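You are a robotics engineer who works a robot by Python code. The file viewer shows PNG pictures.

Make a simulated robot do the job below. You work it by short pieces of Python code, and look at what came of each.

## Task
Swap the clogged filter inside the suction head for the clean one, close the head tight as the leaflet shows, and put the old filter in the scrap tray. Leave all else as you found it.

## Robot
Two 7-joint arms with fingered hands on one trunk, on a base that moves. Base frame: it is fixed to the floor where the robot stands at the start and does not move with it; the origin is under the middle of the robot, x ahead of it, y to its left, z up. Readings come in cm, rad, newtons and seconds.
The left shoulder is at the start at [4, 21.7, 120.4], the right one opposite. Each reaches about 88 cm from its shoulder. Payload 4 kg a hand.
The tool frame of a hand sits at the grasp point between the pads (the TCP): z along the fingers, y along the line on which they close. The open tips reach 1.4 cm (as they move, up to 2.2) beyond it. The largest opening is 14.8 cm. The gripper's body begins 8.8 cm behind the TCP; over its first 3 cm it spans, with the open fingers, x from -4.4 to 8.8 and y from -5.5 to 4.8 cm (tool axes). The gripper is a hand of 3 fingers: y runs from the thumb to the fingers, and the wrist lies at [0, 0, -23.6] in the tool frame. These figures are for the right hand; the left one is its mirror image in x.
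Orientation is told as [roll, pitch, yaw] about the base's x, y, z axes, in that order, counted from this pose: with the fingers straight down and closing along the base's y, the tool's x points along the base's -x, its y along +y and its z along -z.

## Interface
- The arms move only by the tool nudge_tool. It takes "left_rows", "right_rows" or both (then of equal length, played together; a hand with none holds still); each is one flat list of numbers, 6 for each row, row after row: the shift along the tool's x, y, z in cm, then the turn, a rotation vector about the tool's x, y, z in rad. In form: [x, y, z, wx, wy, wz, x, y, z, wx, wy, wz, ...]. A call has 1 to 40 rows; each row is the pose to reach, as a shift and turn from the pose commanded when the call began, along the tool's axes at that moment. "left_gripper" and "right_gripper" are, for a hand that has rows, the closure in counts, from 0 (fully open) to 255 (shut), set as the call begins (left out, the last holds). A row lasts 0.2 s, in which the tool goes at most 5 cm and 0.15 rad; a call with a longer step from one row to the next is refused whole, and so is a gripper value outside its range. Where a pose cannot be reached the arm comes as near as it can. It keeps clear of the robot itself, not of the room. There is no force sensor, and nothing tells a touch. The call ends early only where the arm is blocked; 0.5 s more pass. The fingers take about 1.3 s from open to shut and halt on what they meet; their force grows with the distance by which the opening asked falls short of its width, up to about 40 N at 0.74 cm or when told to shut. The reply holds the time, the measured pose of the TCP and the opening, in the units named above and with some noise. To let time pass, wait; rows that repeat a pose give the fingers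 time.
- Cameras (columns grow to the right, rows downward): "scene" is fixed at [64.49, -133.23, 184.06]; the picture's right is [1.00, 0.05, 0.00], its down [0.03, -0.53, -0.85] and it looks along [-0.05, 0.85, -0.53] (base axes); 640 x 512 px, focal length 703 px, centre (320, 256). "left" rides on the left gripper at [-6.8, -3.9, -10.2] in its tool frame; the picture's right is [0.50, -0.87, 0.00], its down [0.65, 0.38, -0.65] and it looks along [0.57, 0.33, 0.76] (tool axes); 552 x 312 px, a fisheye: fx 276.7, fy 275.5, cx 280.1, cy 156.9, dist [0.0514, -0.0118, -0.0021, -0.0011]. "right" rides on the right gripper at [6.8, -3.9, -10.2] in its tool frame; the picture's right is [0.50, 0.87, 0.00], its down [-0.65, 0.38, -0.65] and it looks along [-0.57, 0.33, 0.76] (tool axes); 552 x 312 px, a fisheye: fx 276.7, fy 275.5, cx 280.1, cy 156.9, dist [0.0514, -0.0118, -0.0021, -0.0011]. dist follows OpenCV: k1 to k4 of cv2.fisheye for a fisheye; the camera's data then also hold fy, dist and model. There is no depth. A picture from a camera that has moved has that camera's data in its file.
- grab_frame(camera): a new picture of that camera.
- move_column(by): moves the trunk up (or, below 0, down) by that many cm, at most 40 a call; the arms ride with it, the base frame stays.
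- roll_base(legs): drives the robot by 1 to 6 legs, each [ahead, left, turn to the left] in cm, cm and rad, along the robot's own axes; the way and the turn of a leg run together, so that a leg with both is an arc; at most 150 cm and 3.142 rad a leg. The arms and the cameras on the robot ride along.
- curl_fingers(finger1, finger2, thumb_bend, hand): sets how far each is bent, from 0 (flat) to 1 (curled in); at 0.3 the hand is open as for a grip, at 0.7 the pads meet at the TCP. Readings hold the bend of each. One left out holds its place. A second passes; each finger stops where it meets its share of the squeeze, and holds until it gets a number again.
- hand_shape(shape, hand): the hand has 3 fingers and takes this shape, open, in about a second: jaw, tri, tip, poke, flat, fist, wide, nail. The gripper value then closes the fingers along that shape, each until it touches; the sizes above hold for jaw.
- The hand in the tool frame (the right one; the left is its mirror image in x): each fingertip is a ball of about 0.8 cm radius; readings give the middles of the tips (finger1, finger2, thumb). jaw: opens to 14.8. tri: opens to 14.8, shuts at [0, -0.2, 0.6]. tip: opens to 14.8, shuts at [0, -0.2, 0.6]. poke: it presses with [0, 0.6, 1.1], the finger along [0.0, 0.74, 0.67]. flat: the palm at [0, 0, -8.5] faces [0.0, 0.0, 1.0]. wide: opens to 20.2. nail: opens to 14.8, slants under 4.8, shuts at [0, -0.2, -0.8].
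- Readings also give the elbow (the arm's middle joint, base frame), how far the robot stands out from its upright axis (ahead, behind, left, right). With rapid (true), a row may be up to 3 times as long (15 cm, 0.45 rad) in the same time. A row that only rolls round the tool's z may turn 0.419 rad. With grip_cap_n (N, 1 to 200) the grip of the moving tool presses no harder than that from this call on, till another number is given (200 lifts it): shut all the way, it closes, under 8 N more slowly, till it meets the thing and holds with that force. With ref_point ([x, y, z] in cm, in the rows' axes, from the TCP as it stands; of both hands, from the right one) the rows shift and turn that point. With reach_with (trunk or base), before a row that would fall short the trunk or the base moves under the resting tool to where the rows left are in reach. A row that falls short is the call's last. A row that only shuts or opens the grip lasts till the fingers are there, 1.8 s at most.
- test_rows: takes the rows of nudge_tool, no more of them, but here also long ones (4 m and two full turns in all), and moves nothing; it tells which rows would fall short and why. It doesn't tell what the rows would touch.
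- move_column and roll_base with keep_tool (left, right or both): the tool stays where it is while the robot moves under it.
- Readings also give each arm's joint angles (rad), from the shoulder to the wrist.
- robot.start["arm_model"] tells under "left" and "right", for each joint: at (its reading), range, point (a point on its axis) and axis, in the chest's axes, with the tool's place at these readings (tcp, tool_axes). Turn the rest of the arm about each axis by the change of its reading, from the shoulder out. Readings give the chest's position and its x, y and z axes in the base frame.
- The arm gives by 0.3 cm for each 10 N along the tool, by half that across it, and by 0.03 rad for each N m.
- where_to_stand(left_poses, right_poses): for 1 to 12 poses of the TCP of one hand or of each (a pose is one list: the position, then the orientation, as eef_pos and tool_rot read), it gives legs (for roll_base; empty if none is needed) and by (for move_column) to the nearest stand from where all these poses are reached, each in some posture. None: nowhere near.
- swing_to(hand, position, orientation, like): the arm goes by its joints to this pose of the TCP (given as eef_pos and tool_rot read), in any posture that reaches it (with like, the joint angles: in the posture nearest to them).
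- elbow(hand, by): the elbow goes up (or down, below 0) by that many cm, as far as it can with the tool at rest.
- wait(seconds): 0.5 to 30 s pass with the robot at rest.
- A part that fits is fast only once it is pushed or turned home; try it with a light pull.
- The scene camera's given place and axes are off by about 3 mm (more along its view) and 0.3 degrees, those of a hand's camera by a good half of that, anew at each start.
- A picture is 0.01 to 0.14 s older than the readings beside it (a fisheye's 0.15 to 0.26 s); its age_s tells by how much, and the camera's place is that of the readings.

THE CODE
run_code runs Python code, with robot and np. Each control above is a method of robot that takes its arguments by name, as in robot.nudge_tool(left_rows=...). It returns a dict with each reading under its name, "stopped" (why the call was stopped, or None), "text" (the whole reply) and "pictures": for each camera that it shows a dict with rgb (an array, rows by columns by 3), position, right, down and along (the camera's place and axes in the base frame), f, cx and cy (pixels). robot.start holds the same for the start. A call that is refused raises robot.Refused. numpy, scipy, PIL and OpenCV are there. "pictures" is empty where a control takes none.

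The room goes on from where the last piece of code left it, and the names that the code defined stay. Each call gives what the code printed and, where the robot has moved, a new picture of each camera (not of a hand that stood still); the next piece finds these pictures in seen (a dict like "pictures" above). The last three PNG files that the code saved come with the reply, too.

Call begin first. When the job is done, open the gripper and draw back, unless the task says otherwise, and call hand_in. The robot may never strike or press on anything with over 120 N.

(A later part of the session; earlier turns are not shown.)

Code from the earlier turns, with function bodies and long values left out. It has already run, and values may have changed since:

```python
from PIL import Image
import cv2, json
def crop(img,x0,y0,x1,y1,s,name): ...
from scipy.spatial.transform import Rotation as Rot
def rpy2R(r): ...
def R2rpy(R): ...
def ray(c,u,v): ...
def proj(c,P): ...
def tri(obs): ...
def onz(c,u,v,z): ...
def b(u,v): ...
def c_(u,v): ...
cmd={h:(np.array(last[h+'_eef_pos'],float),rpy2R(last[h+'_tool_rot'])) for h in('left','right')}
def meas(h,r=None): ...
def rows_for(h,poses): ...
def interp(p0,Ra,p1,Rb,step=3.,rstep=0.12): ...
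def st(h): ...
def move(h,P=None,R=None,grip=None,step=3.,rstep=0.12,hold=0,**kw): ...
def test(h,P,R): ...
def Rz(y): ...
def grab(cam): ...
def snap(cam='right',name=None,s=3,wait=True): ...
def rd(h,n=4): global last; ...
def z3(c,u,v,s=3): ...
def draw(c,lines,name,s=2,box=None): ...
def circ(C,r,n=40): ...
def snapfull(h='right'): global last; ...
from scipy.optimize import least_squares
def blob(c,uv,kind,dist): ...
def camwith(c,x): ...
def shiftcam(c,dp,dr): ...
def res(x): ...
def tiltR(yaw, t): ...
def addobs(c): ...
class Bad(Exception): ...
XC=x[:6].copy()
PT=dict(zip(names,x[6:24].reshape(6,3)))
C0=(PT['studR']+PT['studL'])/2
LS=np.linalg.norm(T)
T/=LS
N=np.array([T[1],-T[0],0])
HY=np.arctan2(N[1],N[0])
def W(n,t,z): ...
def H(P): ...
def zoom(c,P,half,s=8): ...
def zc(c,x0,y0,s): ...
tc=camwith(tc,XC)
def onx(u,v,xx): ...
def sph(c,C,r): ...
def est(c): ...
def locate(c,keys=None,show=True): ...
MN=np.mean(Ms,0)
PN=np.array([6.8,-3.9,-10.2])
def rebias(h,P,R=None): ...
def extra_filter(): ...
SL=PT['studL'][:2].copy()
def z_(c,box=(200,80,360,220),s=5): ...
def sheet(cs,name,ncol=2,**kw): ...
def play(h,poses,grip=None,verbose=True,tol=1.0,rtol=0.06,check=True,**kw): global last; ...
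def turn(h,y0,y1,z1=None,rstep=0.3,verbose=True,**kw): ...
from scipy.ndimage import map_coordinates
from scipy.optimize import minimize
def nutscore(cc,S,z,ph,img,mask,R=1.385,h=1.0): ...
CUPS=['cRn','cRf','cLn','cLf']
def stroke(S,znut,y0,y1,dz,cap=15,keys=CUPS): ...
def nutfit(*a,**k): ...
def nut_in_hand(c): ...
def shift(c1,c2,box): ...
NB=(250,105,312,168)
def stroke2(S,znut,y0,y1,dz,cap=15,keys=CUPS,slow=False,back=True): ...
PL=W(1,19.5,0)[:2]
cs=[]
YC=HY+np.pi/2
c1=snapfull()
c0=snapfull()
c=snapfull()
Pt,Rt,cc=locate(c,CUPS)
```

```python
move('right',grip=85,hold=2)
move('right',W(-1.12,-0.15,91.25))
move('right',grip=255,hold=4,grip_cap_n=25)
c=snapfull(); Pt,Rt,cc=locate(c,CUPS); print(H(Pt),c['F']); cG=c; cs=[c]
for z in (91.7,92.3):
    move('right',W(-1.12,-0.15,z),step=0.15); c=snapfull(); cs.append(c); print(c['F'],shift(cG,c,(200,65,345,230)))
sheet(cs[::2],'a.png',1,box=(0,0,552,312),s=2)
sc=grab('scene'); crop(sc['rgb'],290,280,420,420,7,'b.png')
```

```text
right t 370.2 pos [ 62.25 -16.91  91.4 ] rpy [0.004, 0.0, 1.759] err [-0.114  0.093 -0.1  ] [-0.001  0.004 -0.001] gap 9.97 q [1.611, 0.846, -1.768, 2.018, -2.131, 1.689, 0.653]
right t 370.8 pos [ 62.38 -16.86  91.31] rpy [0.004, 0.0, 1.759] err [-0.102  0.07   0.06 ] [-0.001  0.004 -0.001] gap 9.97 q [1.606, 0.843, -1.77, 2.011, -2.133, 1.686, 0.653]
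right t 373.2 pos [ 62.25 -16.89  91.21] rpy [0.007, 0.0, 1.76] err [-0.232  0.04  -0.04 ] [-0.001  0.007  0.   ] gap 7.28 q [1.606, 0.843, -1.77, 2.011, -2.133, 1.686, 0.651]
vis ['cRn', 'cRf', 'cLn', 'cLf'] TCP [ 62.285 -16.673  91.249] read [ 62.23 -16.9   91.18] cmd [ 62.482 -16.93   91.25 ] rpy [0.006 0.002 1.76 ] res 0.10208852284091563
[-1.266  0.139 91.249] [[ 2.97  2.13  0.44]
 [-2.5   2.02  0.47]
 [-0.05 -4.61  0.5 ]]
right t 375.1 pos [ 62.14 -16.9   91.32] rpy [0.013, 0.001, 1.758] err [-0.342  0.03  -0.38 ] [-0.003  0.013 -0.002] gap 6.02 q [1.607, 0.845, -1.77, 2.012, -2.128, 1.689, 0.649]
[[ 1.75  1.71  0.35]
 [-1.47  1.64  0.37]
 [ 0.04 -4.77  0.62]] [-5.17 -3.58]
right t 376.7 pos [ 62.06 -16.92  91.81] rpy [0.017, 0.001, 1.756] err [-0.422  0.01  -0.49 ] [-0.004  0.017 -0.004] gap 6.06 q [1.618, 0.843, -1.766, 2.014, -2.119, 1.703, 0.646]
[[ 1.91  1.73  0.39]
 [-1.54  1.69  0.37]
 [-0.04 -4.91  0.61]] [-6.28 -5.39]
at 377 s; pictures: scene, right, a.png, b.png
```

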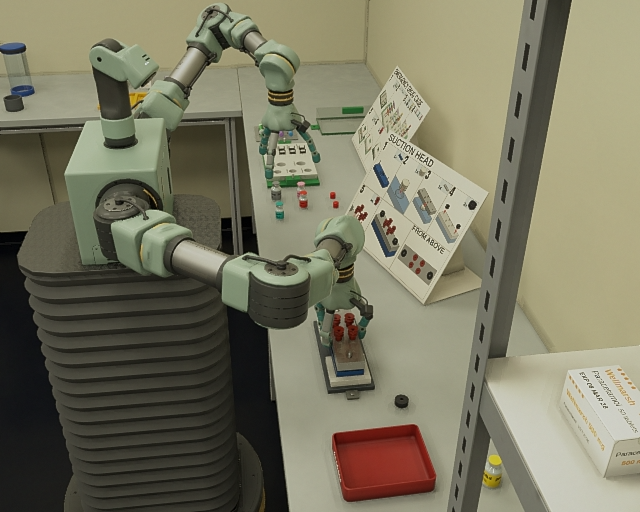

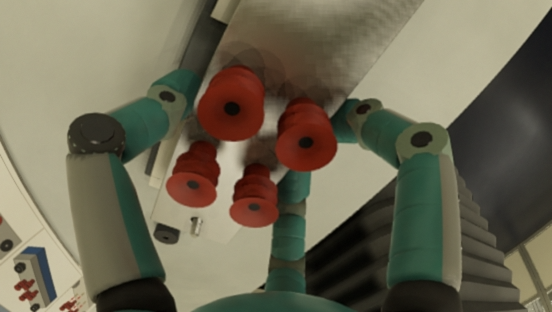

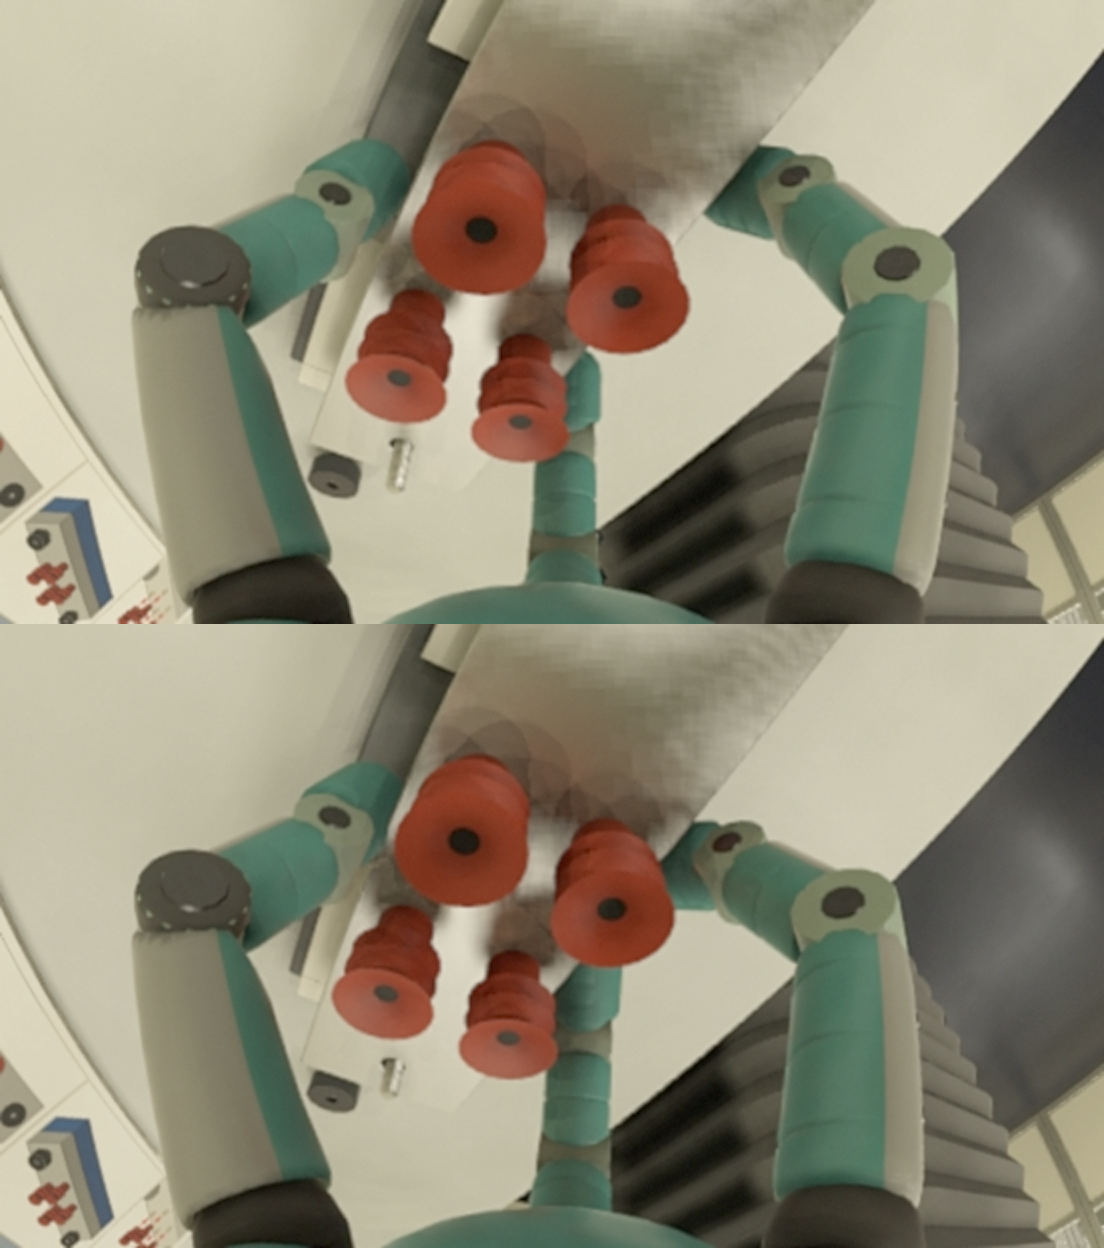

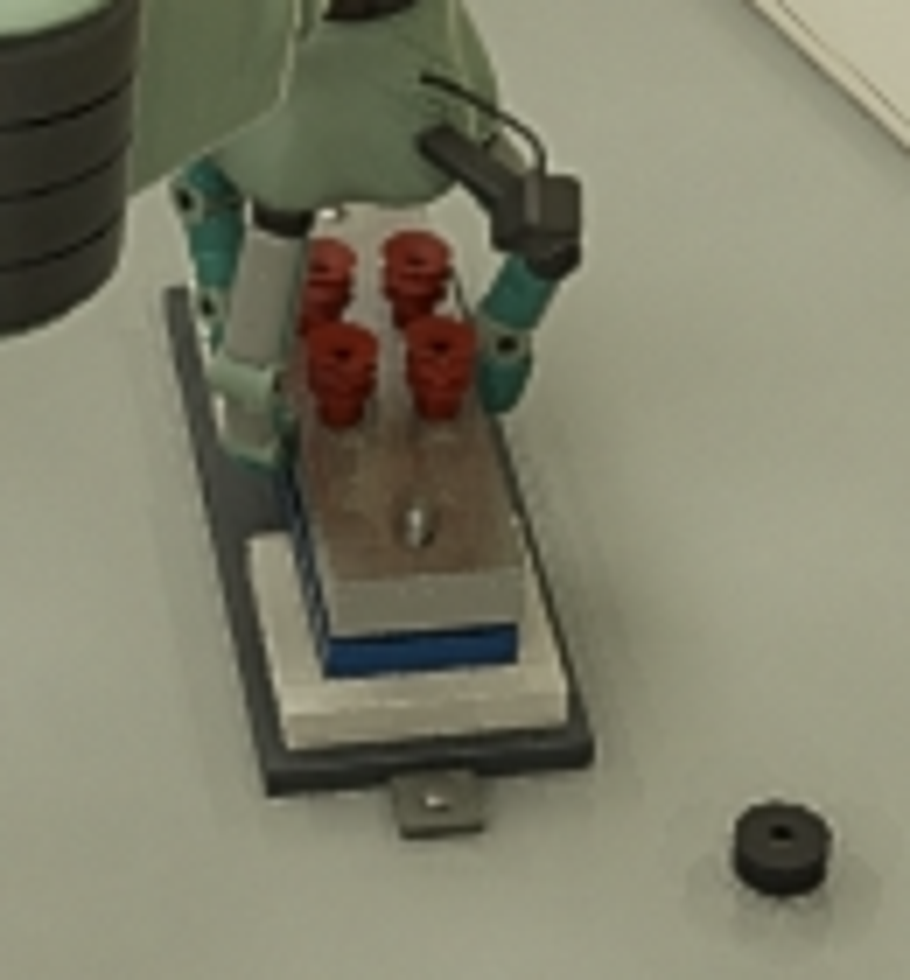

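```python
cs=[]
for n_,z in ((-1.5,92.6),(-1.55,93.4),(-1.55,94.4)):
    move('right',W(n_,-0.1,z),step=0.2); c=snapfull(); cs.append(c); print(c['F'].tolist(),shift(cG,c,(200,65,345,230)))
sheet(cs[1:],'a.png',1,box=(0,0,552,312),s=2)
sc=grab('scene'); crop(sc['rgb'],290,280,420,420,7,'b.png')
```

```text
right t 378.2 pos [ 62.03 -16.81  92.47] rpy [0.008, 0.004, 1.752] err [-0.069  0.142 -0.13 ] [-0.005  0.007 -0.008] gap 6.09 q [1.628, 0.846, -1.763, 2.032, -2.122, 1.712, 0.66]
[[1.94, 1.49, 0.32], [-1.4, 1.57, 0.36], [0.03, -5.04, 0.63]] [-7.98 -6.98]
right t 380.0 pos [ 61.92 -16.92  93.04] rpy [0.007, 0.001, 1.756] err [-0.13   0.042 -0.36 ] [-0.002  0.007 -0.004] gap 6.12 q [1.642, 0.852, -1.758, 2.037, -2.112, 1.723, 0.651]
[[2.0, 1.43, 0.28], [-1.44, 1.48, 0.27], [0.0, -5.09, 0.47]] [-8.17 -8.69]
right t 382.0 pos [ 61.88 -16.88  94.02] rpy [0.009, 0.0, 1.756] err [-0.17   0.082 -0.38 ] [-0.002  0.009 -0.004] gap 6.12 q [1.662, 0.855, -1.751, 2.039, -2.098, 1.74, 0.641]
[[2.0, 1.43, 0.28], [-1.44, 1.48, 0.27], [0.0, -5.09, 0.47]] [ -7.73 -11.87]
at 383 s; pictures: scene, right, a.png, b.png
```

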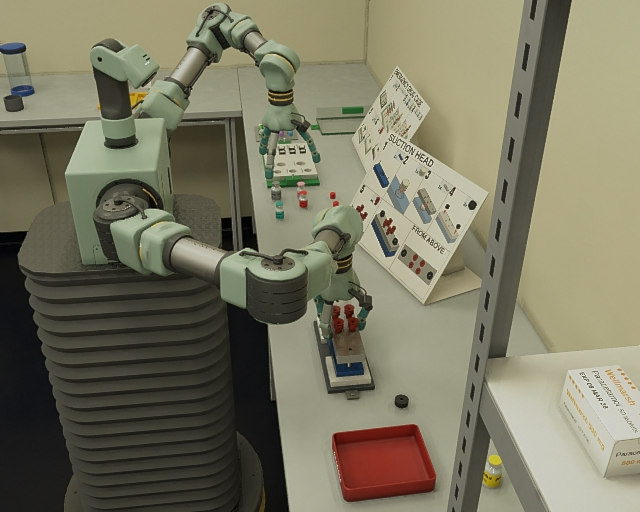

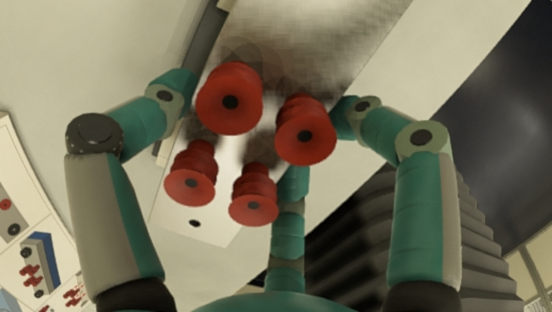

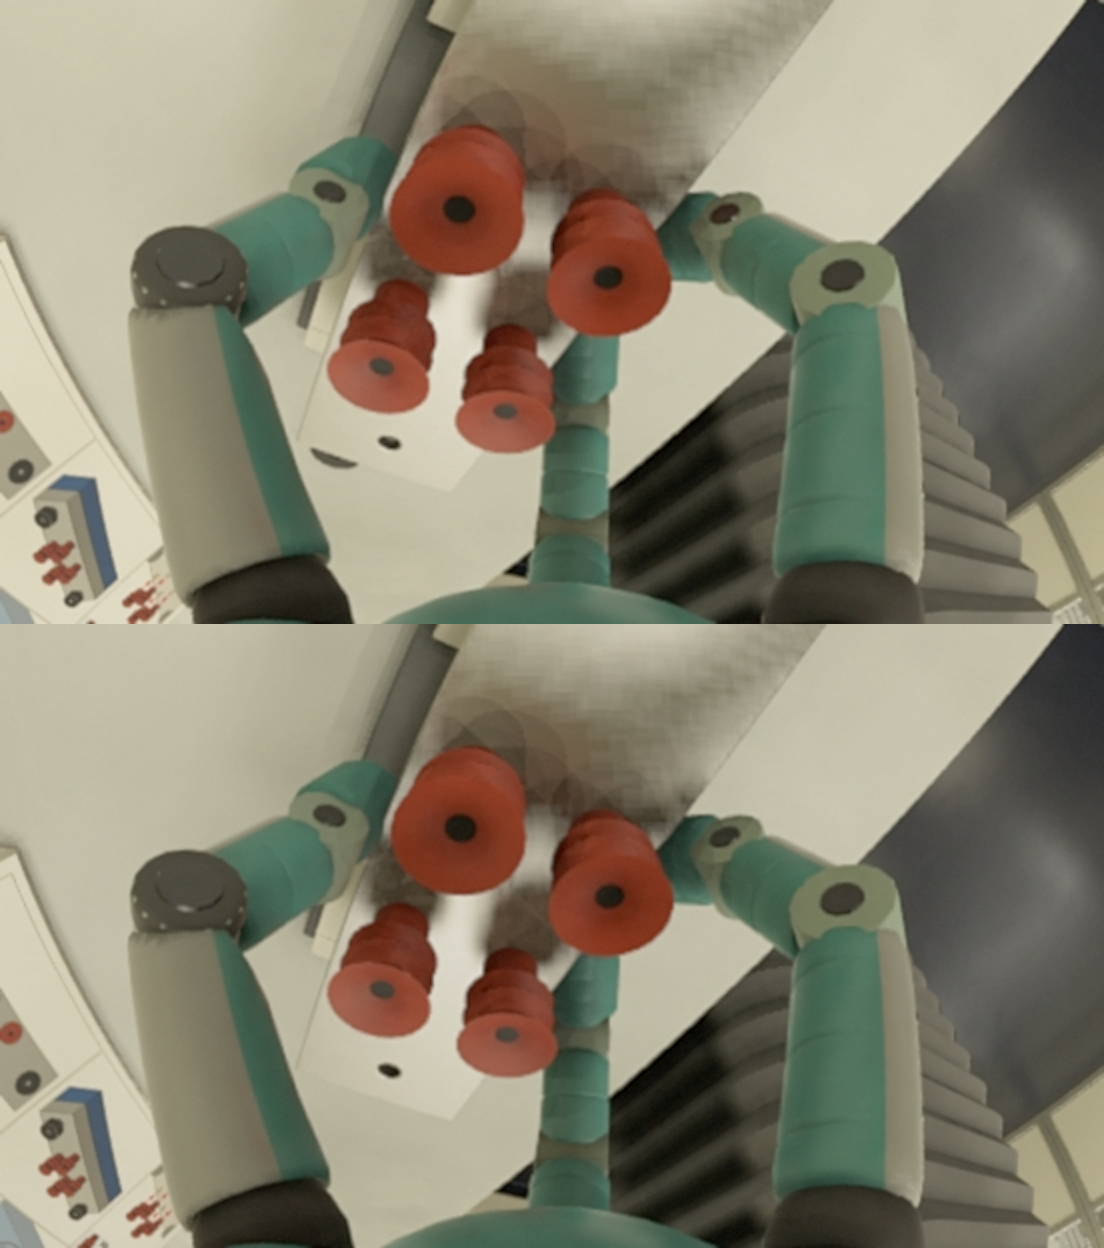

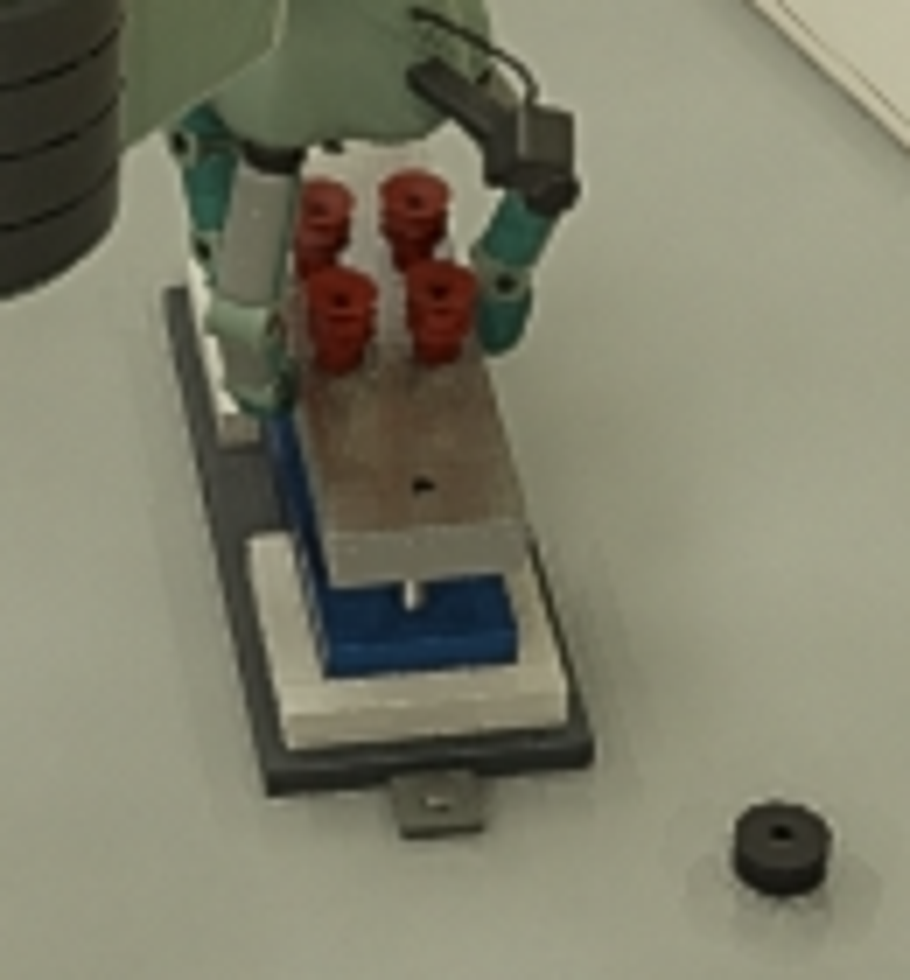

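```python
# cover model in its own frame: origin on top face centre, axes n,t,up
RH=np.c_[N,T,[0,0,1]]
CM={k:RH.T@(PT[k]-W(0,0,91.74)) for k in CUPS}; CM['hL']=np.array([0,LS/2,0.]); print(CM)
def darkblob(c,uv,r,w=9,ch=0):
    img=c['rgb'].astype(float)[...,ch]; f=cv2.GaussianBlur(-img,(0,0),r*0.55)-cv2.GaussianBlur(-img,(0,0),r*1.1)
    u,v=np.round(uv).astype(int)
    if u<w+2 or v<w+2 or u>549-w or v>309-w: return None
    sub=f[v-w:v+w+1,u-w:u+w+1]; j,i=np.unravel_index(sub.argmax(),sub.shape); U,V=u-w+i,v-w+j
    if not(0<i<2*w and 0<j<2*w): return None
    du=0.5*(f[V,U-1]-f[V,U+1])/(f[V,U-1]-2*f[V,U]+f[V,U+1]); dv=0.5*(f[V-1,U]-f[V+1,U])/(f[V-1,U]-2*f[V,U]+f[V+1,U])
    return np.array([U+du,V+dv])
TC=dict(tc); TC['position']=PN.copy(); TC['right'],TC['down'],TC['along']=MN.T; TC=camwith(TC,XC)
def cover_in_hand(c,init,hole=True):
    p0,Rq=init; ob={}
    for it in range(2):
        for k,q in CM.items():
            if k=='hL' and not hole: continue
            P=p0+Rq@q; b_=darkblob(c,proj(TC,P),0.26/np.linalg.norm(P-TC['position'])*277,w=10 if it==0 else 5)
            if b_ is not None: ob[k]=b_
        f=lambda e:np.concatenate([proj(TC,p0+e[:3]+Rot.from_rotvec(e[3:]).as_matrix()@Rq@CM[k])-uv for k,uv in ob.items()])
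        s=least_squares(f,np.zeros(6)); e=s.x; rs=np.abs(s.fun).max()
        p0=p0+e[:3]; Rq=Rot.from_rotvec(e[3:]).as_matrix()@Rq
    return (p0,Rq),rs,len(ob)
RC0=Rz(YC).T@RH
def showcov(c,ci):
    Pm,Rm=c['tcp']; Pm=(Pm+est(c)[1])/2; p_,R_=ci
    Rw=Rm@R_; Pw=Pm+Rm@p_
    print('in hand',p_,'tilt(n,t,up)',Rot.from_matrix(RC0.T@R_).as_rotvec(),'| world',H(Pw),Rot.from_matrix(RH.T@Rw).as_rotvec())
ci=(np.array([0,-1.3,-0.45]),RC0)
ci,rs,n=cover_in_hand(cG,ci,False); print(rs,n); showcov(cG,ci)
ci=(np.array([0,-1.7,-0.1]),RC0)
for c in cs[1:]:
    ci,rs,n=cover_in_hand(c,ci); print(rs,n); showcov(c,ci)
c=snapfull(); ci,rs,n=cover_in_hand(c,ci); print(rs,n); showcov(c,ci)
```

```text
{'cRn': array([-1.443, -2.101,  2.264]), 'cRf': array([ 1.456, -2.104,  2.264]), 'cLn': array([-1.445,  2.097,  2.26 ]), 'cLf': array([1.451, 2.098, 2.263]), 'hL': array([0.   , 7.797, 0.   ])}
0.020927057870608223 4
in hand [ 0.131 -1.256 -0.501] tilt(n,t,up) [ 0.005 -0.005 -0.   ] | world [-0.048 -0.145 91.724] [0.006 0.001 0.002]
0.20928216654448306 5
in hand [ 0.193 -1.71  -0.406] tilt(n,t,up) [ 0.026 -0.005  0.007] | world [ 0.095 -0.158 93.463] [0.026 0.003 0.003]
0.2562049054145632 5
in hand [ 0.219 -1.716 -0.396] tilt(n,t,up) [ 0.047 -0.005  0.011] | world [ 0.05  -0.184 94.473] [0.047 0.004 0.007]
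0.239891565134144 5
in hand [ 0.216 -1.717 -0.395] tilt(n,t,up) [ 0.048 -0.006  0.011] | world [ 0.051 -0.182 94.482] [0.048 0.003 0.007]
at 383 s; pictures: scene
```

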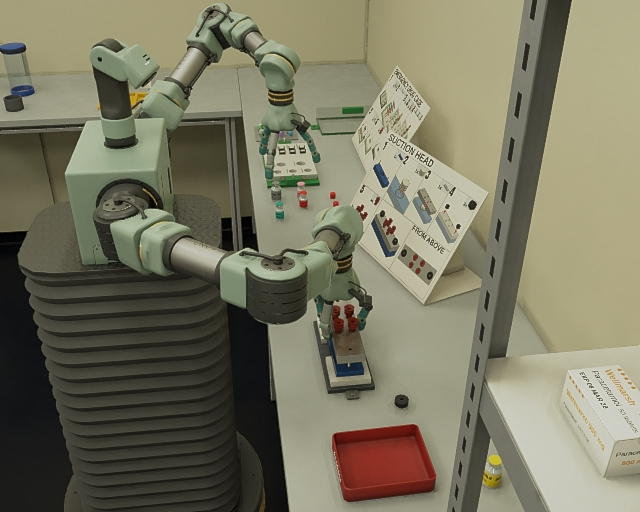

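```python
def correct_cover(c,ci,target,gain=1.0,**kw):
    # move the hand so that the held cover goes to the world pose 'target' (top centre), level and aligned
    Pm,Rm=c['tcp']; Pm=(Pm+est(c)[1])/2
    Rw=Rm@ci[1]; Pw=Pm+Rm@ci[0]; dR=Rot.from_rotvec(gain*Rot.from_matrix(RH@Rw.T).as_rotvec()).as_matrix()
    Pn=np.asarray(target)-dR@Rm@ci[0]
    return move('right',cmd['right'][0]+Pn-Pm,dR@cmd['right'][1],**kw)
correct_cover(c,ci,W(0,0,94.5),gain=0.7,rstep=0.015,step=0.2)
for dz in (0.7,0.8,1.5):
    move('right',cmd['right'][0]+[0,0,dz],step=0.2); c=snapfull(); ci,rs,n=cover_in_hand(c,ci); showcov(c,ci); print(c['F'].tolist())
sc=grab('scene'); crop(sc['rgb'],290,260,420,400,7,'b.png')
```

```text
right t 383.9 pos [ 61.89 -16.85  93.97] rpy [0.006, 0.031, 1.75] err [-0.079 -0.053 -0.436] [ 0.001  0.009 -0.005] gap 6.13 q [1.674, 0.831, -1.763, 2.042, -2.117, 1.766, 0.66]
right t 385.1 pos [ 61.93 -16.75  94.89] rpy [0.006, 0.032, 1.75] err [-0.039  0.047 -0.216] [ 0.     0.009 -0.005] gap 6.13 q [1.689, 0.831, -1.759, 2.042, -2.108, 1.78, 0.654]
in hand [ 0.231 -1.74  -0.4  ] tilt(n,t,up) [ 0.02  -0.005  0.022] | world [ 0.172 -0.051 95.234] [-0.013  0.002  0.014]
[[2.0, 1.43, 0.28], [-1.44, 1.48, 0.27], [0.0, -5.09, 0.47]]
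right t 386.9 pos [ 61.92 -16.88  95.97] rpy [0.002, 0.034, 1.752] err [-0.049 -0.083  0.064] [-0.001  0.004 -0.003] gap 6.13 q [1.712, 0.833, -1.754, 2.047, -2.098, 1.798, 0.644]
in hand [ 0.231 -1.741 -0.403] tilt(n,t,up) [ 0.018 -0.004  0.022] | world [ 0.111 -0.192 96.343] [-0.016 -0.005  0.015]
[[2.0, 1.43, 0.28], [-1.44, 1.48, 0.27], [0.0, -5.09, 0.47]]
right t 389.3 pos [ 62.04 -16.88  97.43] rpy [-0.001, 0.034, 1.753] err [ 0.071 -0.083  0.024] [-0.     0.001 -0.002] gap 6.13 q [1.742, 0.833, -1.745, 2.046, -2.079, 1.824, 0.627]
in hand [ 0.23  -1.74  -0.401] tilt(n,t,up) [ 0.019 -0.004  0.021] | world [ 0.227 -0.192 97.811] [-0.015 -0.005  0.015]
[[2.0, 1.43, 0.28], [-1.44, 1.48, 0.27], [0.0, -5.09, 0.47]]
at 390 s; pictures: scene, right, b.png
```

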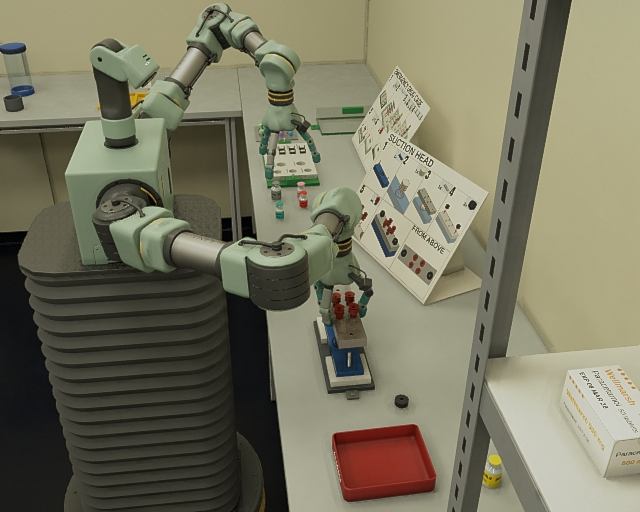

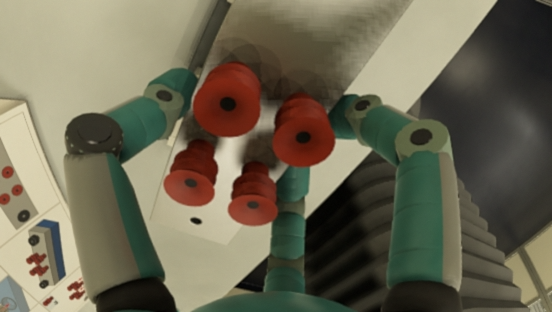

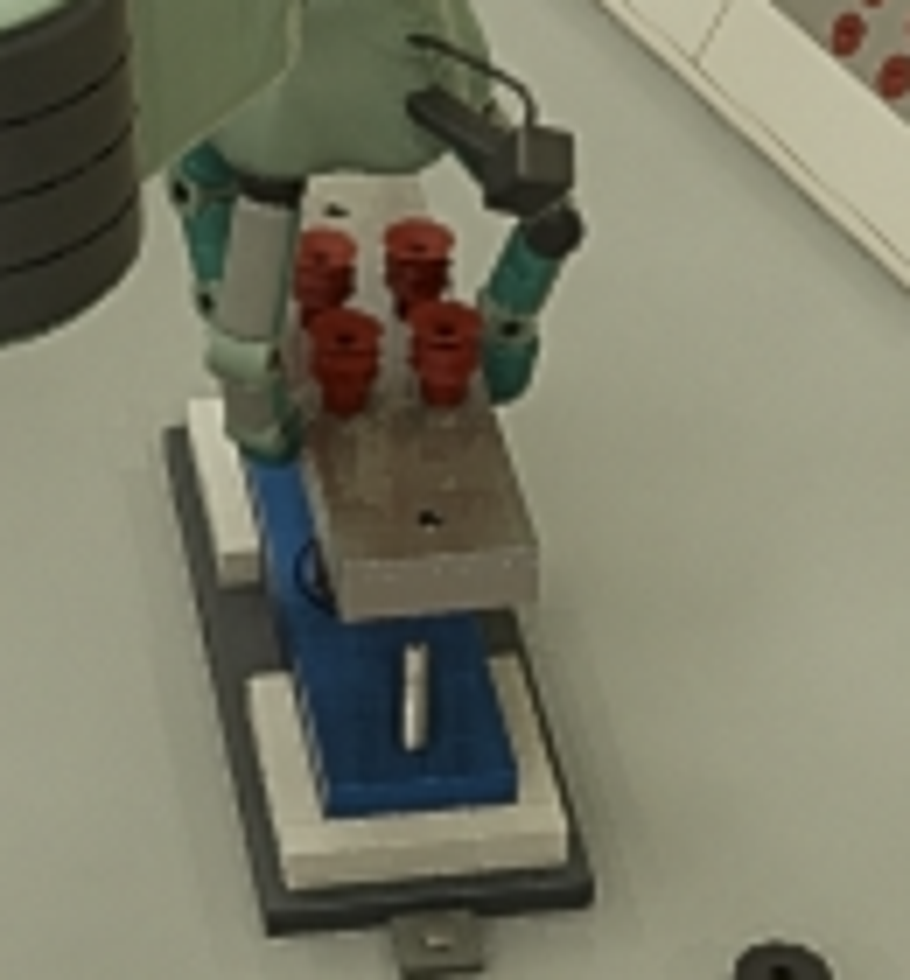

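```python
correct_cover(c,ci,W(13,1,97.8),step=1.5)
c=snapfull(); ci,rs,n=cover_in_hand(c,ci); showcov(c,ci)
correct_cover(c,ci,W(13,1,88.7),step=1.0)
c=snapfull(); ci,rs,n=cover_in_hand(c,ci); showcov(c,ci)
for z in (88.2,87.95):
    correct_cover(c,ci,W(13,1,z),step=0.2,gain=0.5)
    c=snapfull(); ci,rs,n=cover_in_hand(c,ci); showcov(c,ci)
```

```text
right t 392.5 pos [ 74.19 -13.26  97.41] rpy [0.004, 0.018, 1.739] err [-0.096 -0.065  0.003] [ 0.     0.002 -0.002] gap 6.13 q [1.719, 0.602, -1.765, 1.47, -2.011, 1.796, 0.307]
in hand [ 0.232 -1.76  -0.409] tilt(n,t,up) [ 0.014 -0.005  0.021] | world [12.858  1.03  97.823] [-0.004  0.002 -0.002]
right t 395.4 pos [ 74.42 -13.12  88.33] rpy [0.006, 0.018, 1.737] err [-0.012  0.079  0.048] [-0.005  0.005 -0.005] gap 6.16 q [1.543, 0.588, -1.768, 1.431, -2.068, 1.639, 0.374]
in hand [ 0.219 -1.757 -0.396] tilt(n,t,up) [ 0.012 -0.004  0.021] | world [13.064  1.101 88.68 ] [-0.006 -0.    -0.002]
right t 397.0 pos [ 74.45 -13.36  87.69] rpy [0.006, 0.018, 1.737] err [ 0.063 -0.05  -0.113] [-0.007  0.004 -0.006] gap 6.16 q [1.532, 0.59, -1.768, 1.429, -2.072, 1.628, 0.375]
in hand [ 0.218 -1.759 -0.394] tilt(n,t,up) [ 0.012 -0.005  0.021] | world [13.052  0.889 88.088] [-0.006  0.001 -0.002]
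right t 398.2 pos [ 74.29 -13.17  87.59] rpy [0.004, 0.011, 1.744] err [-0.026  0.041 -0.074] [-0.003  0.003 -0.   ] gap 6.17 q [1.529, 0.593, -1.763, 1.436, -2.07, 1.621, 0.374]
in hand [ 0.219 -1.758 -0.401] tilt(n,t,up) [ 0.009 -0.001  0.021] | world [12.882  1.107 88.018] [-0.001  0.004  0.006]
at 399 s; pictures: scene, right
```

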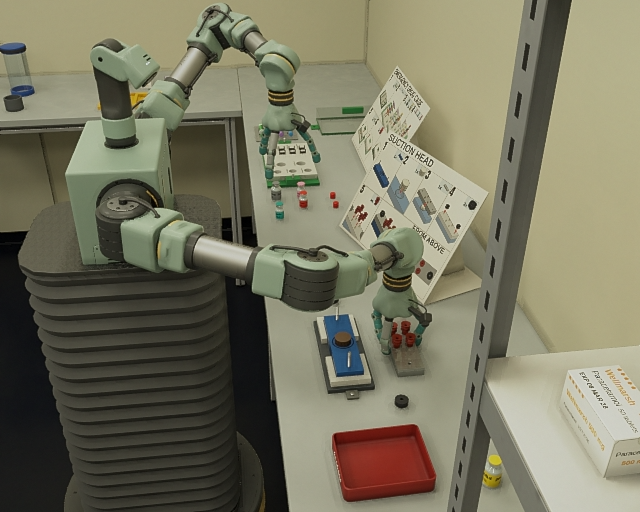

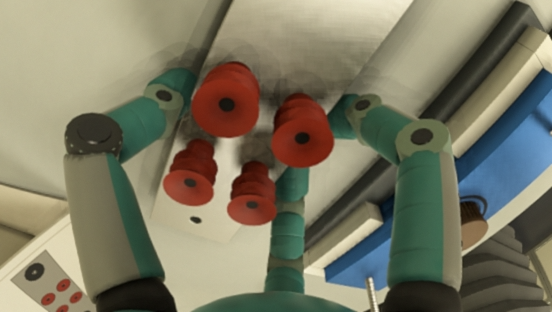

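```python
move('right',cmd['right'][0]-[0,0,0.18]); c=snapfull(); ci,rs,n=cover_in_hand(c,ci); showcov(c,ci)
move('right',grip=80,hold=2)
c=snapfull(); ci,rs,n=cover_in_hand(c,ci); showcov(c,ci)
move('right',cmd['right'][0]+[0,0,7],step=1); 
move('right',cmd['right'][0]+[0,0,4],Rz(YC))
robot.hand_shape(shape='tri',hand='right')
move('right',W(0,0,97.5),grip=0)
op=[snapfull()]
turn('right',YC,-0.33); op.append(snapfull())
turn('right',-0.33,2.81); op.append(snapfull())
sheet(op,'a.png',1,box=(80,0,480,180),s=3)
```

```text
right t 399.0 pos [ 74.31 -13.14  87.58] rpy [0.003, 0.01, 1.743] err [-0.006  0.071  0.096] [-0.002  0.002 -0.001] gap 6.17 q [1.529, 0.59, -1.765, 1.431, -2.068, 1.623, 0.372]
in hand [ 0.225 -1.767 -0.427] tilt(n,t,up) [ 0.009 -0.002  0.022] | world [12.91   1.114 88.016] [-0.001  0.002  0.005]
right t 401.6 pos [ 74.28 -13.11  87.49] rpy [0.003, 0.008, 1.745] err [-0.036  0.101  0.006] [0.    0.003 0.001] gap 10.25 q [1.525, 0.59, -1.763, 1.429, -2.068, 1.618, 0.372]
in hand [ 0.309 -1.767 -0.47 ] tilt(n,t,up) [ 0.005 -0.003  0.02 ] | world [12.962  1.035 87.939] [-0.002  0.001  0.002]
right t 404.1 pos [ 74.22 -13.18  94.39] rpy [0.002, 0.01, 1.742] err [-0.096  0.031 -0.094] [-0.002  0.001 -0.002] gap 9.99 q [1.658, 0.606, -1.763, 1.466, -2.026, 1.737, 0.326]
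right t 404.9 pos [ 74.3  -13.26  98.47] rpy [-0.002, 0.001, 1.76] err [-0.016 -0.049 -0.014] [-0.001 -0.002  0.   ] gap 9.99 q [1.733, 0.609, -1.759, 1.463, -1.991, 1.799, 0.267]
right t 407.2 pos [ 63.63 -16.45  97.52] rpy [-0.004, 0.001, 1.76] err [0.076 0.122 0.02 ] [-0.    -0.004  0.   ] gap 14.75 q [1.731, 0.833, -1.73, 1.979, -2.054, 1.799, 0.565]
right t 409.5 pos [ 63.59 -16.56  97.33] rpy [-0.006, 0.002, -0.331] err [ 0.036  0.012 -0.17 ] [-0.005  0.004 -0.001] gap 14.75 q [1.55, 0.834, -1.468, 1.972, -2.234, 2.042, 2.538]
right t 413.5 pos [ 63.55 -16.57  97.45] rpy [0.005, 0.0, 2.812] err [-0.004  0.002 -0.05 ] [-0.005  0.002  0.002] gap 14.75 q [1.841, 0.813, -1.871, 1.976, -1.957, 1.693, -0.452]
at 414 s; pictures: scene, right, a.png
```

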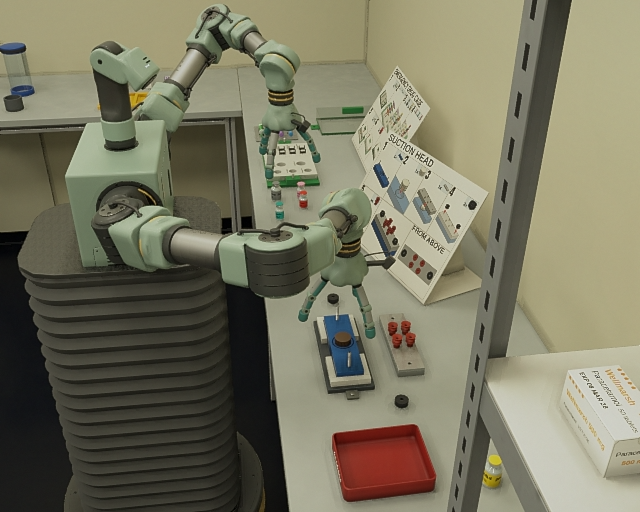

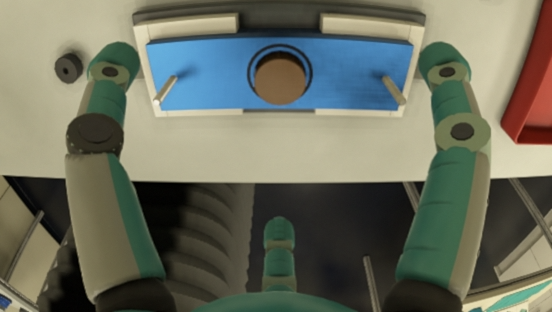

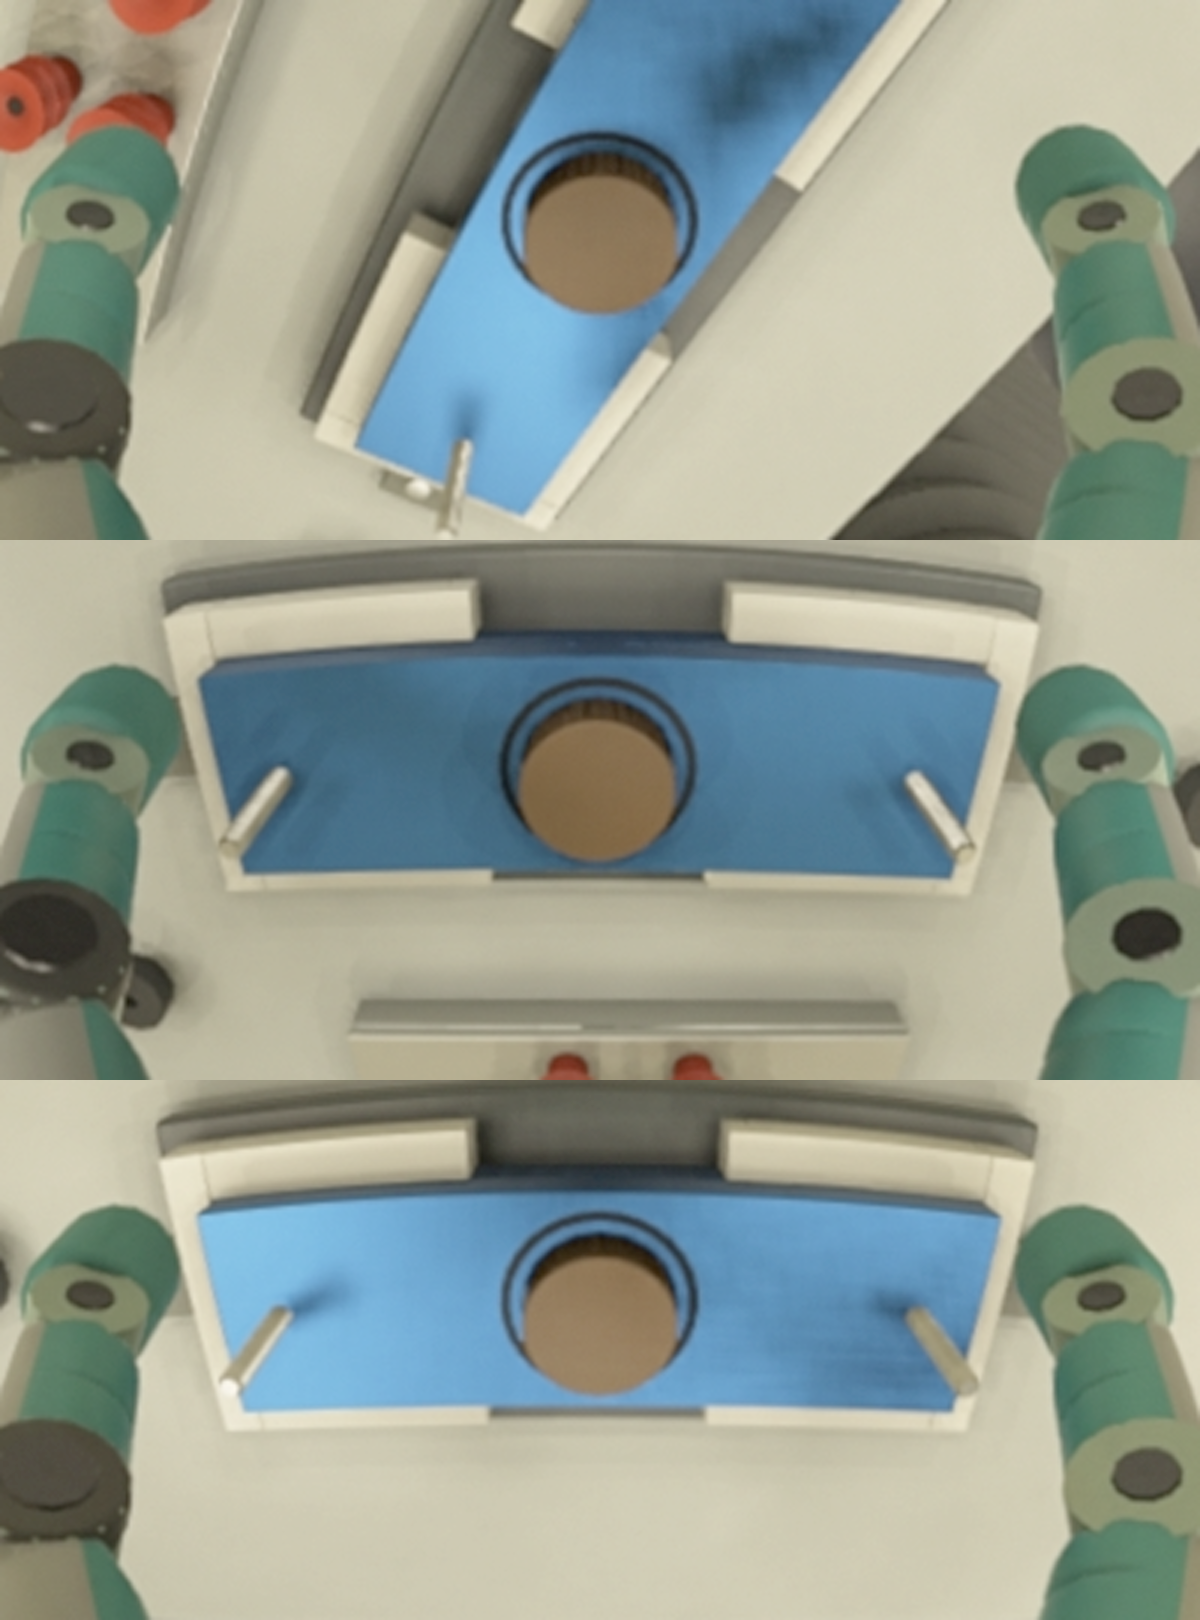

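```python
def circfit(ccs_,C,r,z,img_fn,sign=1,arc='all',d=0.05,free=(0,1,2,3)):
    ims=[cv2.GaussianBlur(img_fn(c['rgb'].astype(float)),(0,0),0.7) for c in ccs_]
    a=np.linspace(0,2*np.pi,72,endpoint=False); nn=np.c_[np.cos(a),np.sin(a),0*a]
    def sc_(x):
        v=np.array([C[0],C[1],z,r],float); v[list(free)]+=x; t=0
        for c,im in zip(ccs_,ims):
            f=lambda rr:(lambda u:map_coordinates(im,[u[:,1],u[:,0]],order=1,mode='nearest'))(proj(c,v[:3]+nn*rr))
            if sign==0: e=(f(v[3]+2.5*d)+f(v[3]-2.5*d))/2-f(v[3])
            else: e=sign*(f(v[3]+d)-f(v[3]-d))
            if arc=='far': e=e[nn[:,:2]@(np.array(c['position'][:2])-v[:2])<2]
            t+=e.mean()
        return -t
    n=len(free); s=minimize(sc_,np.zeros(n),method='Nelder-Mead',options=dict(initial_simplex=np.r_[np.zeros((1,n)),np.eye(n)*0.1],xatol=1e-3,fatol=1e-6))
    v=np.array([C[0],C[1],z,r],float); v[list(free)]+=s.x; return v,-s.fun
oc=[camwith(c,XC) for c in op]
def u3(i,u,v): return (oc[i],80+(u+.5)/3-.5,(v-540*i+.5)/3-.5)
print('top centre',H(tri([u3(0,601,243),u3(1,598,790),u3(2,601,1325)])[0]))
print('studs',H(tri([u3(1,229,849),u3(2,967,1385)])[0]),H(tri([u3(1,964,852),u3(2,230,1389)])[0]))
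v,s_=circfit(oc,C0,2.25,89.75,lambda im:np.log(im[...,2]+5),0); print('ring',H(v[:3]),v[3],s_); RING=v
v,s_=circfit(oc,C0,1.7,91.0,lambda im:np.log(im[...,0]+5),-1); print('filter',H(v[:3]),v[3],s_); FO=v
draw(oc[1],[(circ(RING[:3],RING[3]),(255,0,0)),(circ(FO[:3],FO[3]),(0,255,0)),(circ([FO[0],FO[1],89.74],FO[3]),(255,255,0))],'a.png',10,(230,30,330,120))
```

```text
top centre [-0.025 -0.146 91.035]
studs [ 0.067 -7.867 93.397] [-0.046  7.598 93.464]
ring [-0.019 -0.128 89.963] 2.197577412289401 0.9513017755261397
filter [-0.018 -0.134 91.236] 1.7500543978040692 0.9827171809296248
at 414 s; pictures: a.png
```

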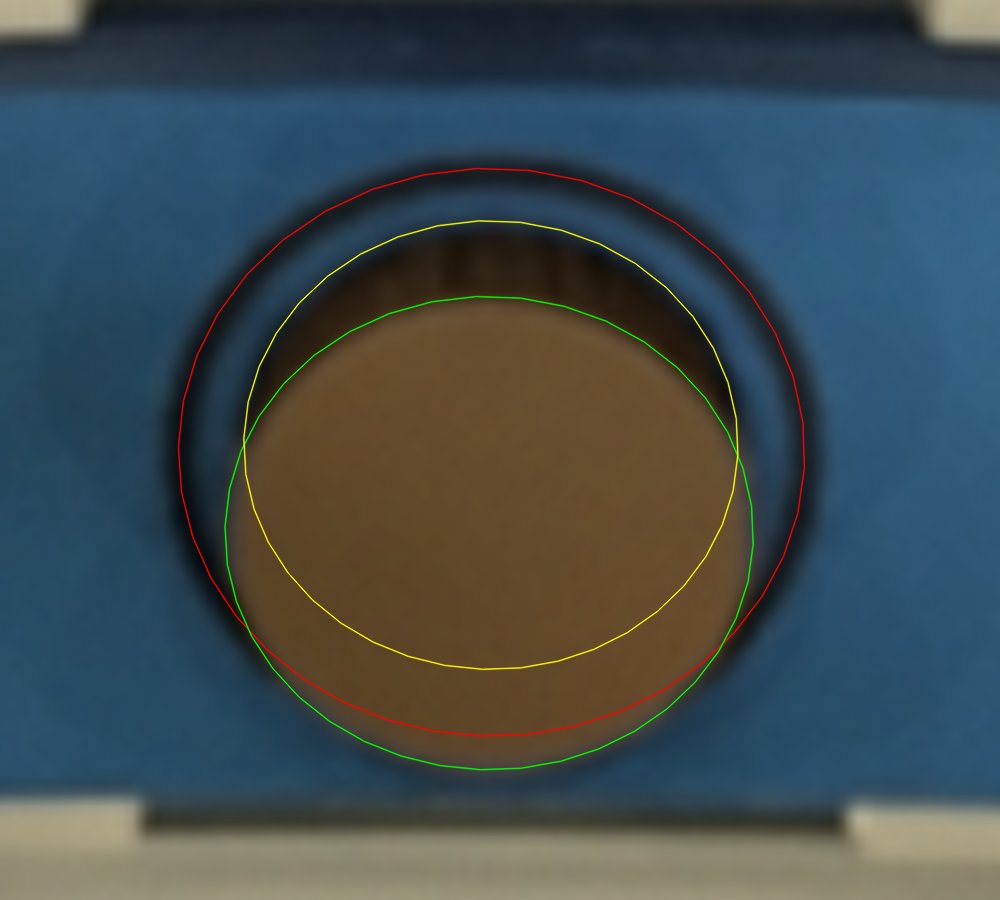

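```python
CP=W(-0.02,-0.12,0)[:2]
turn('right',2.81,-0.33)
move('right',[*CP,94],grip=165,hold=2); move('right',[*CP,91.4],step=0.6)
c0=snapfull(); print(est(c0))
move('right',grip=255,hold=3,grip_cap_n=10); c1=snapfull(); print(c1['F'],est(c1))
move('right',[*CP,91.9],step=0.15); c2=snapfull(); print(c2['F'],est(c2),shift(c1,c2,(255,110,305,170)))
sheet([c0,c1,c2],'a.png',3,box=(200,50,360,220),s=4)
```

```text
right t 417.3 pos [ 63.52 -16.58  97.51] rpy [0.0, 0.004, -0.333] err [-0.034 -0.008  0.01 ] [ 0.001  0.004 -0.003] gap 14.75 q [1.559, 0.838, -1.473, 1.974, -2.222, 2.032, 2.546]
right t 418.7 pos [ 63.46 -16.64  94.28] rpy [0.0, 0.004, -0.33] err [-0.097  0.054  0.28 ] [0.001 0.004 0.   ] gap 8.27 q [1.484, 0.841, -1.484, 1.977, -2.262, 1.97, 2.569]
right t 420.1 pos [ 63.57 -16.77  91.35] rpy [0.0, 0.004, -0.33] err [ 0.013 -0.076 -0.05 ] [0.001 0.004 0.   ] gap 5.15 q [1.424, 0.84, -1.492, 1.97, -2.295, 1.923, 2.588]
(array([ 63.56, -16.75,  91.35]), array([ 63.558, -16.661,  91.513]))
right t 422.1 pos [ 63.56 -16.75  91.35] rpy [0.0, 0.004, -0.33] err [ 0.003 -0.056 -0.05 ] [0.001 0.004 0.   ] gap 3.14 q [1.424, 0.84, -1.491, 1.972, -2.295, 1.923, 2.588]
[[ 1.86  1.12  0.57]
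 [-1.92  1.06  0.61]
 [-0.02 -2.28  0.5 ]] (array([ 63.56, -16.75,  91.35]), array([ 63.558, -16.661,  91.513]))
right t 423.8 pos [ 63.55 -16.75  91.73] rpy [0.0, 0.004, -0.33] err [-0.007 -0.056 -0.17 ] [0.001 0.004 0.   ] gap 3.14 q [1.429, 0.841, -1.489, 1.974, -2.29, 1.929, 2.587]
[[ 1.86  1.12  0.57]
 [-1.92  1.06  0.61]
 [-0.02 -2.28  0.5 ]] (array([ 63.56, -16.74,  91.78]), array([ 63.438, -16.631,  91.743])) [ 0.16 -1.66]
at 424 s; pictures: scene, right, a.png
```

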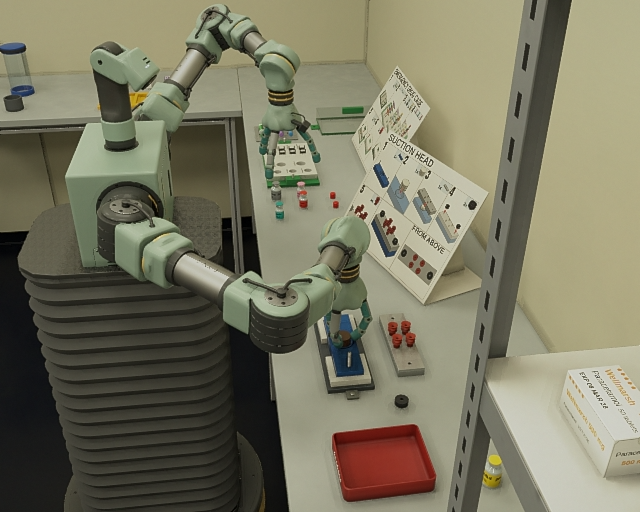

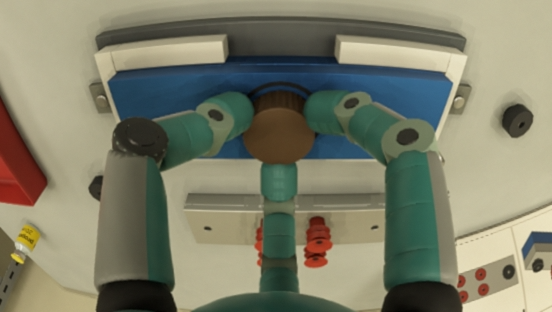

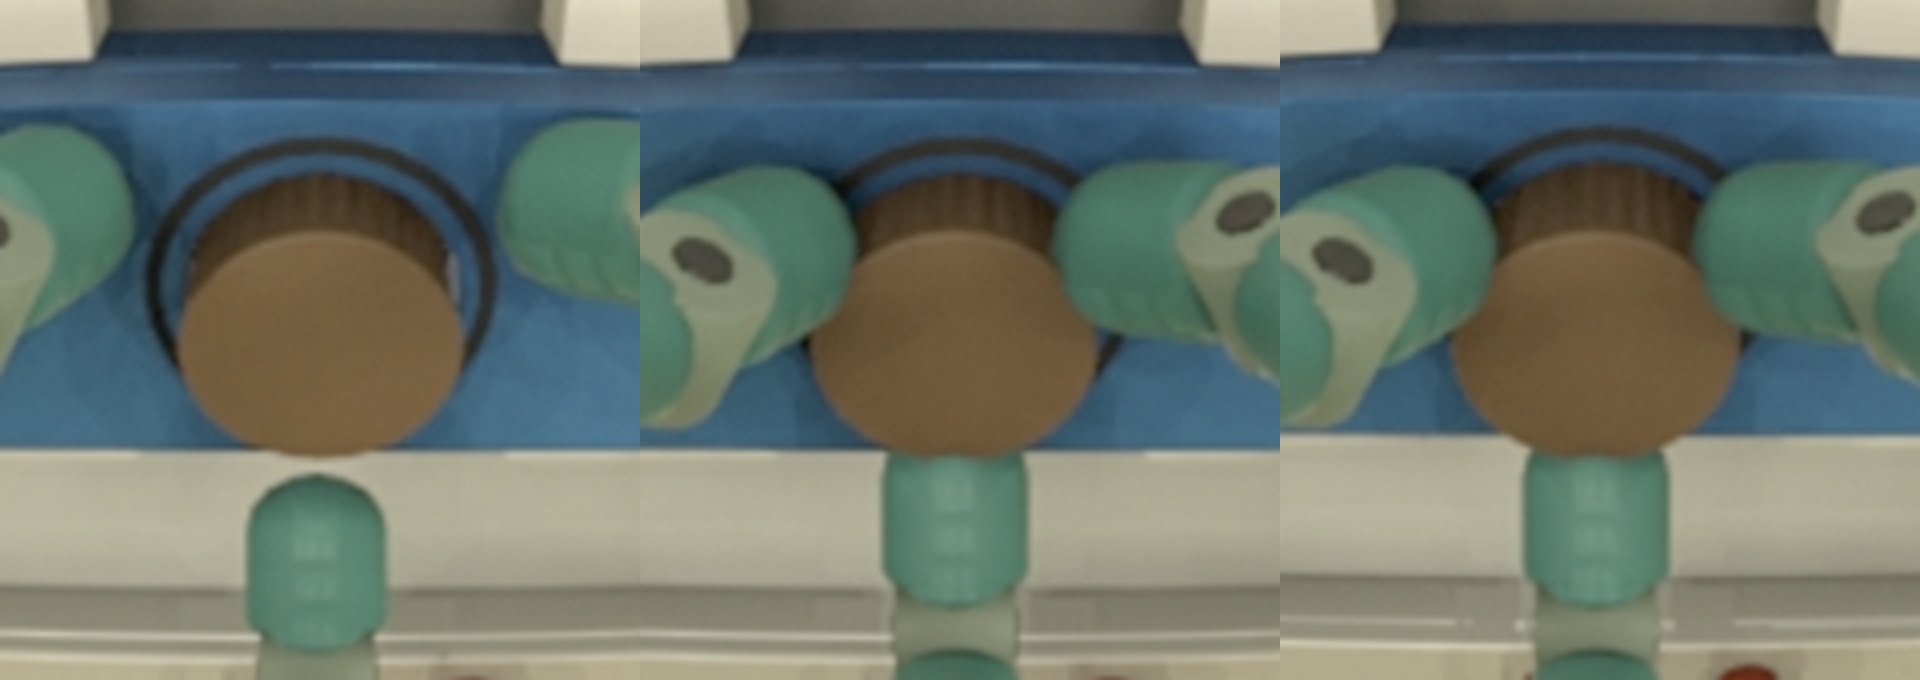

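```python
move('right',[*CP,93.2],step=0.25); move('right',[*CP,98],step=1)
cE=snapfull()
sc=grab('scene'); crop(sc['rgb'],290,260,420,400,7,'b.png')
move('right',W(-9,-32,98)); cT=snapfull()
Image.fromarray(np.vstack([z_(cE,(0,0,552,200),3),z_(cT,(0,0,552,200),3)[::-1,::-1]])).save('a.png')
```

```text
right t 425.9 pos [ 63.61 -16.63  92.93] rpy [0.0, 0.004, -0.33] err [ 0.053  0.064 -0.27 ] [0.001 0.004 0.   ] gap 3.14 q [1.459, 0.84, -1.484, 1.976, -2.276, 1.957, 2.574]
right t 427.4 pos [ 63.4  -16.58  98.03] rpy [0.0, 0.004, -0.33] err [-0.157  0.114  0.03 ] [0.001 0.004 0.   ] gap 3.14 q [1.564, 0.836, -1.461, 1.976, -2.224, 2.049, 2.534]
right t 431.5 pos [ 60.73 -49.67  98.03] rpy [-0.005, 0.002, -0.331] err [0.004 0.023 0.03 ] [-0.004  0.004 -0.001] gap 3.14 q [1.593, 1.522, -1.499, 1.751, -2.244, 2.047, 1.625]
at 432 s; pictures: scene, right, b.png, a.png
```

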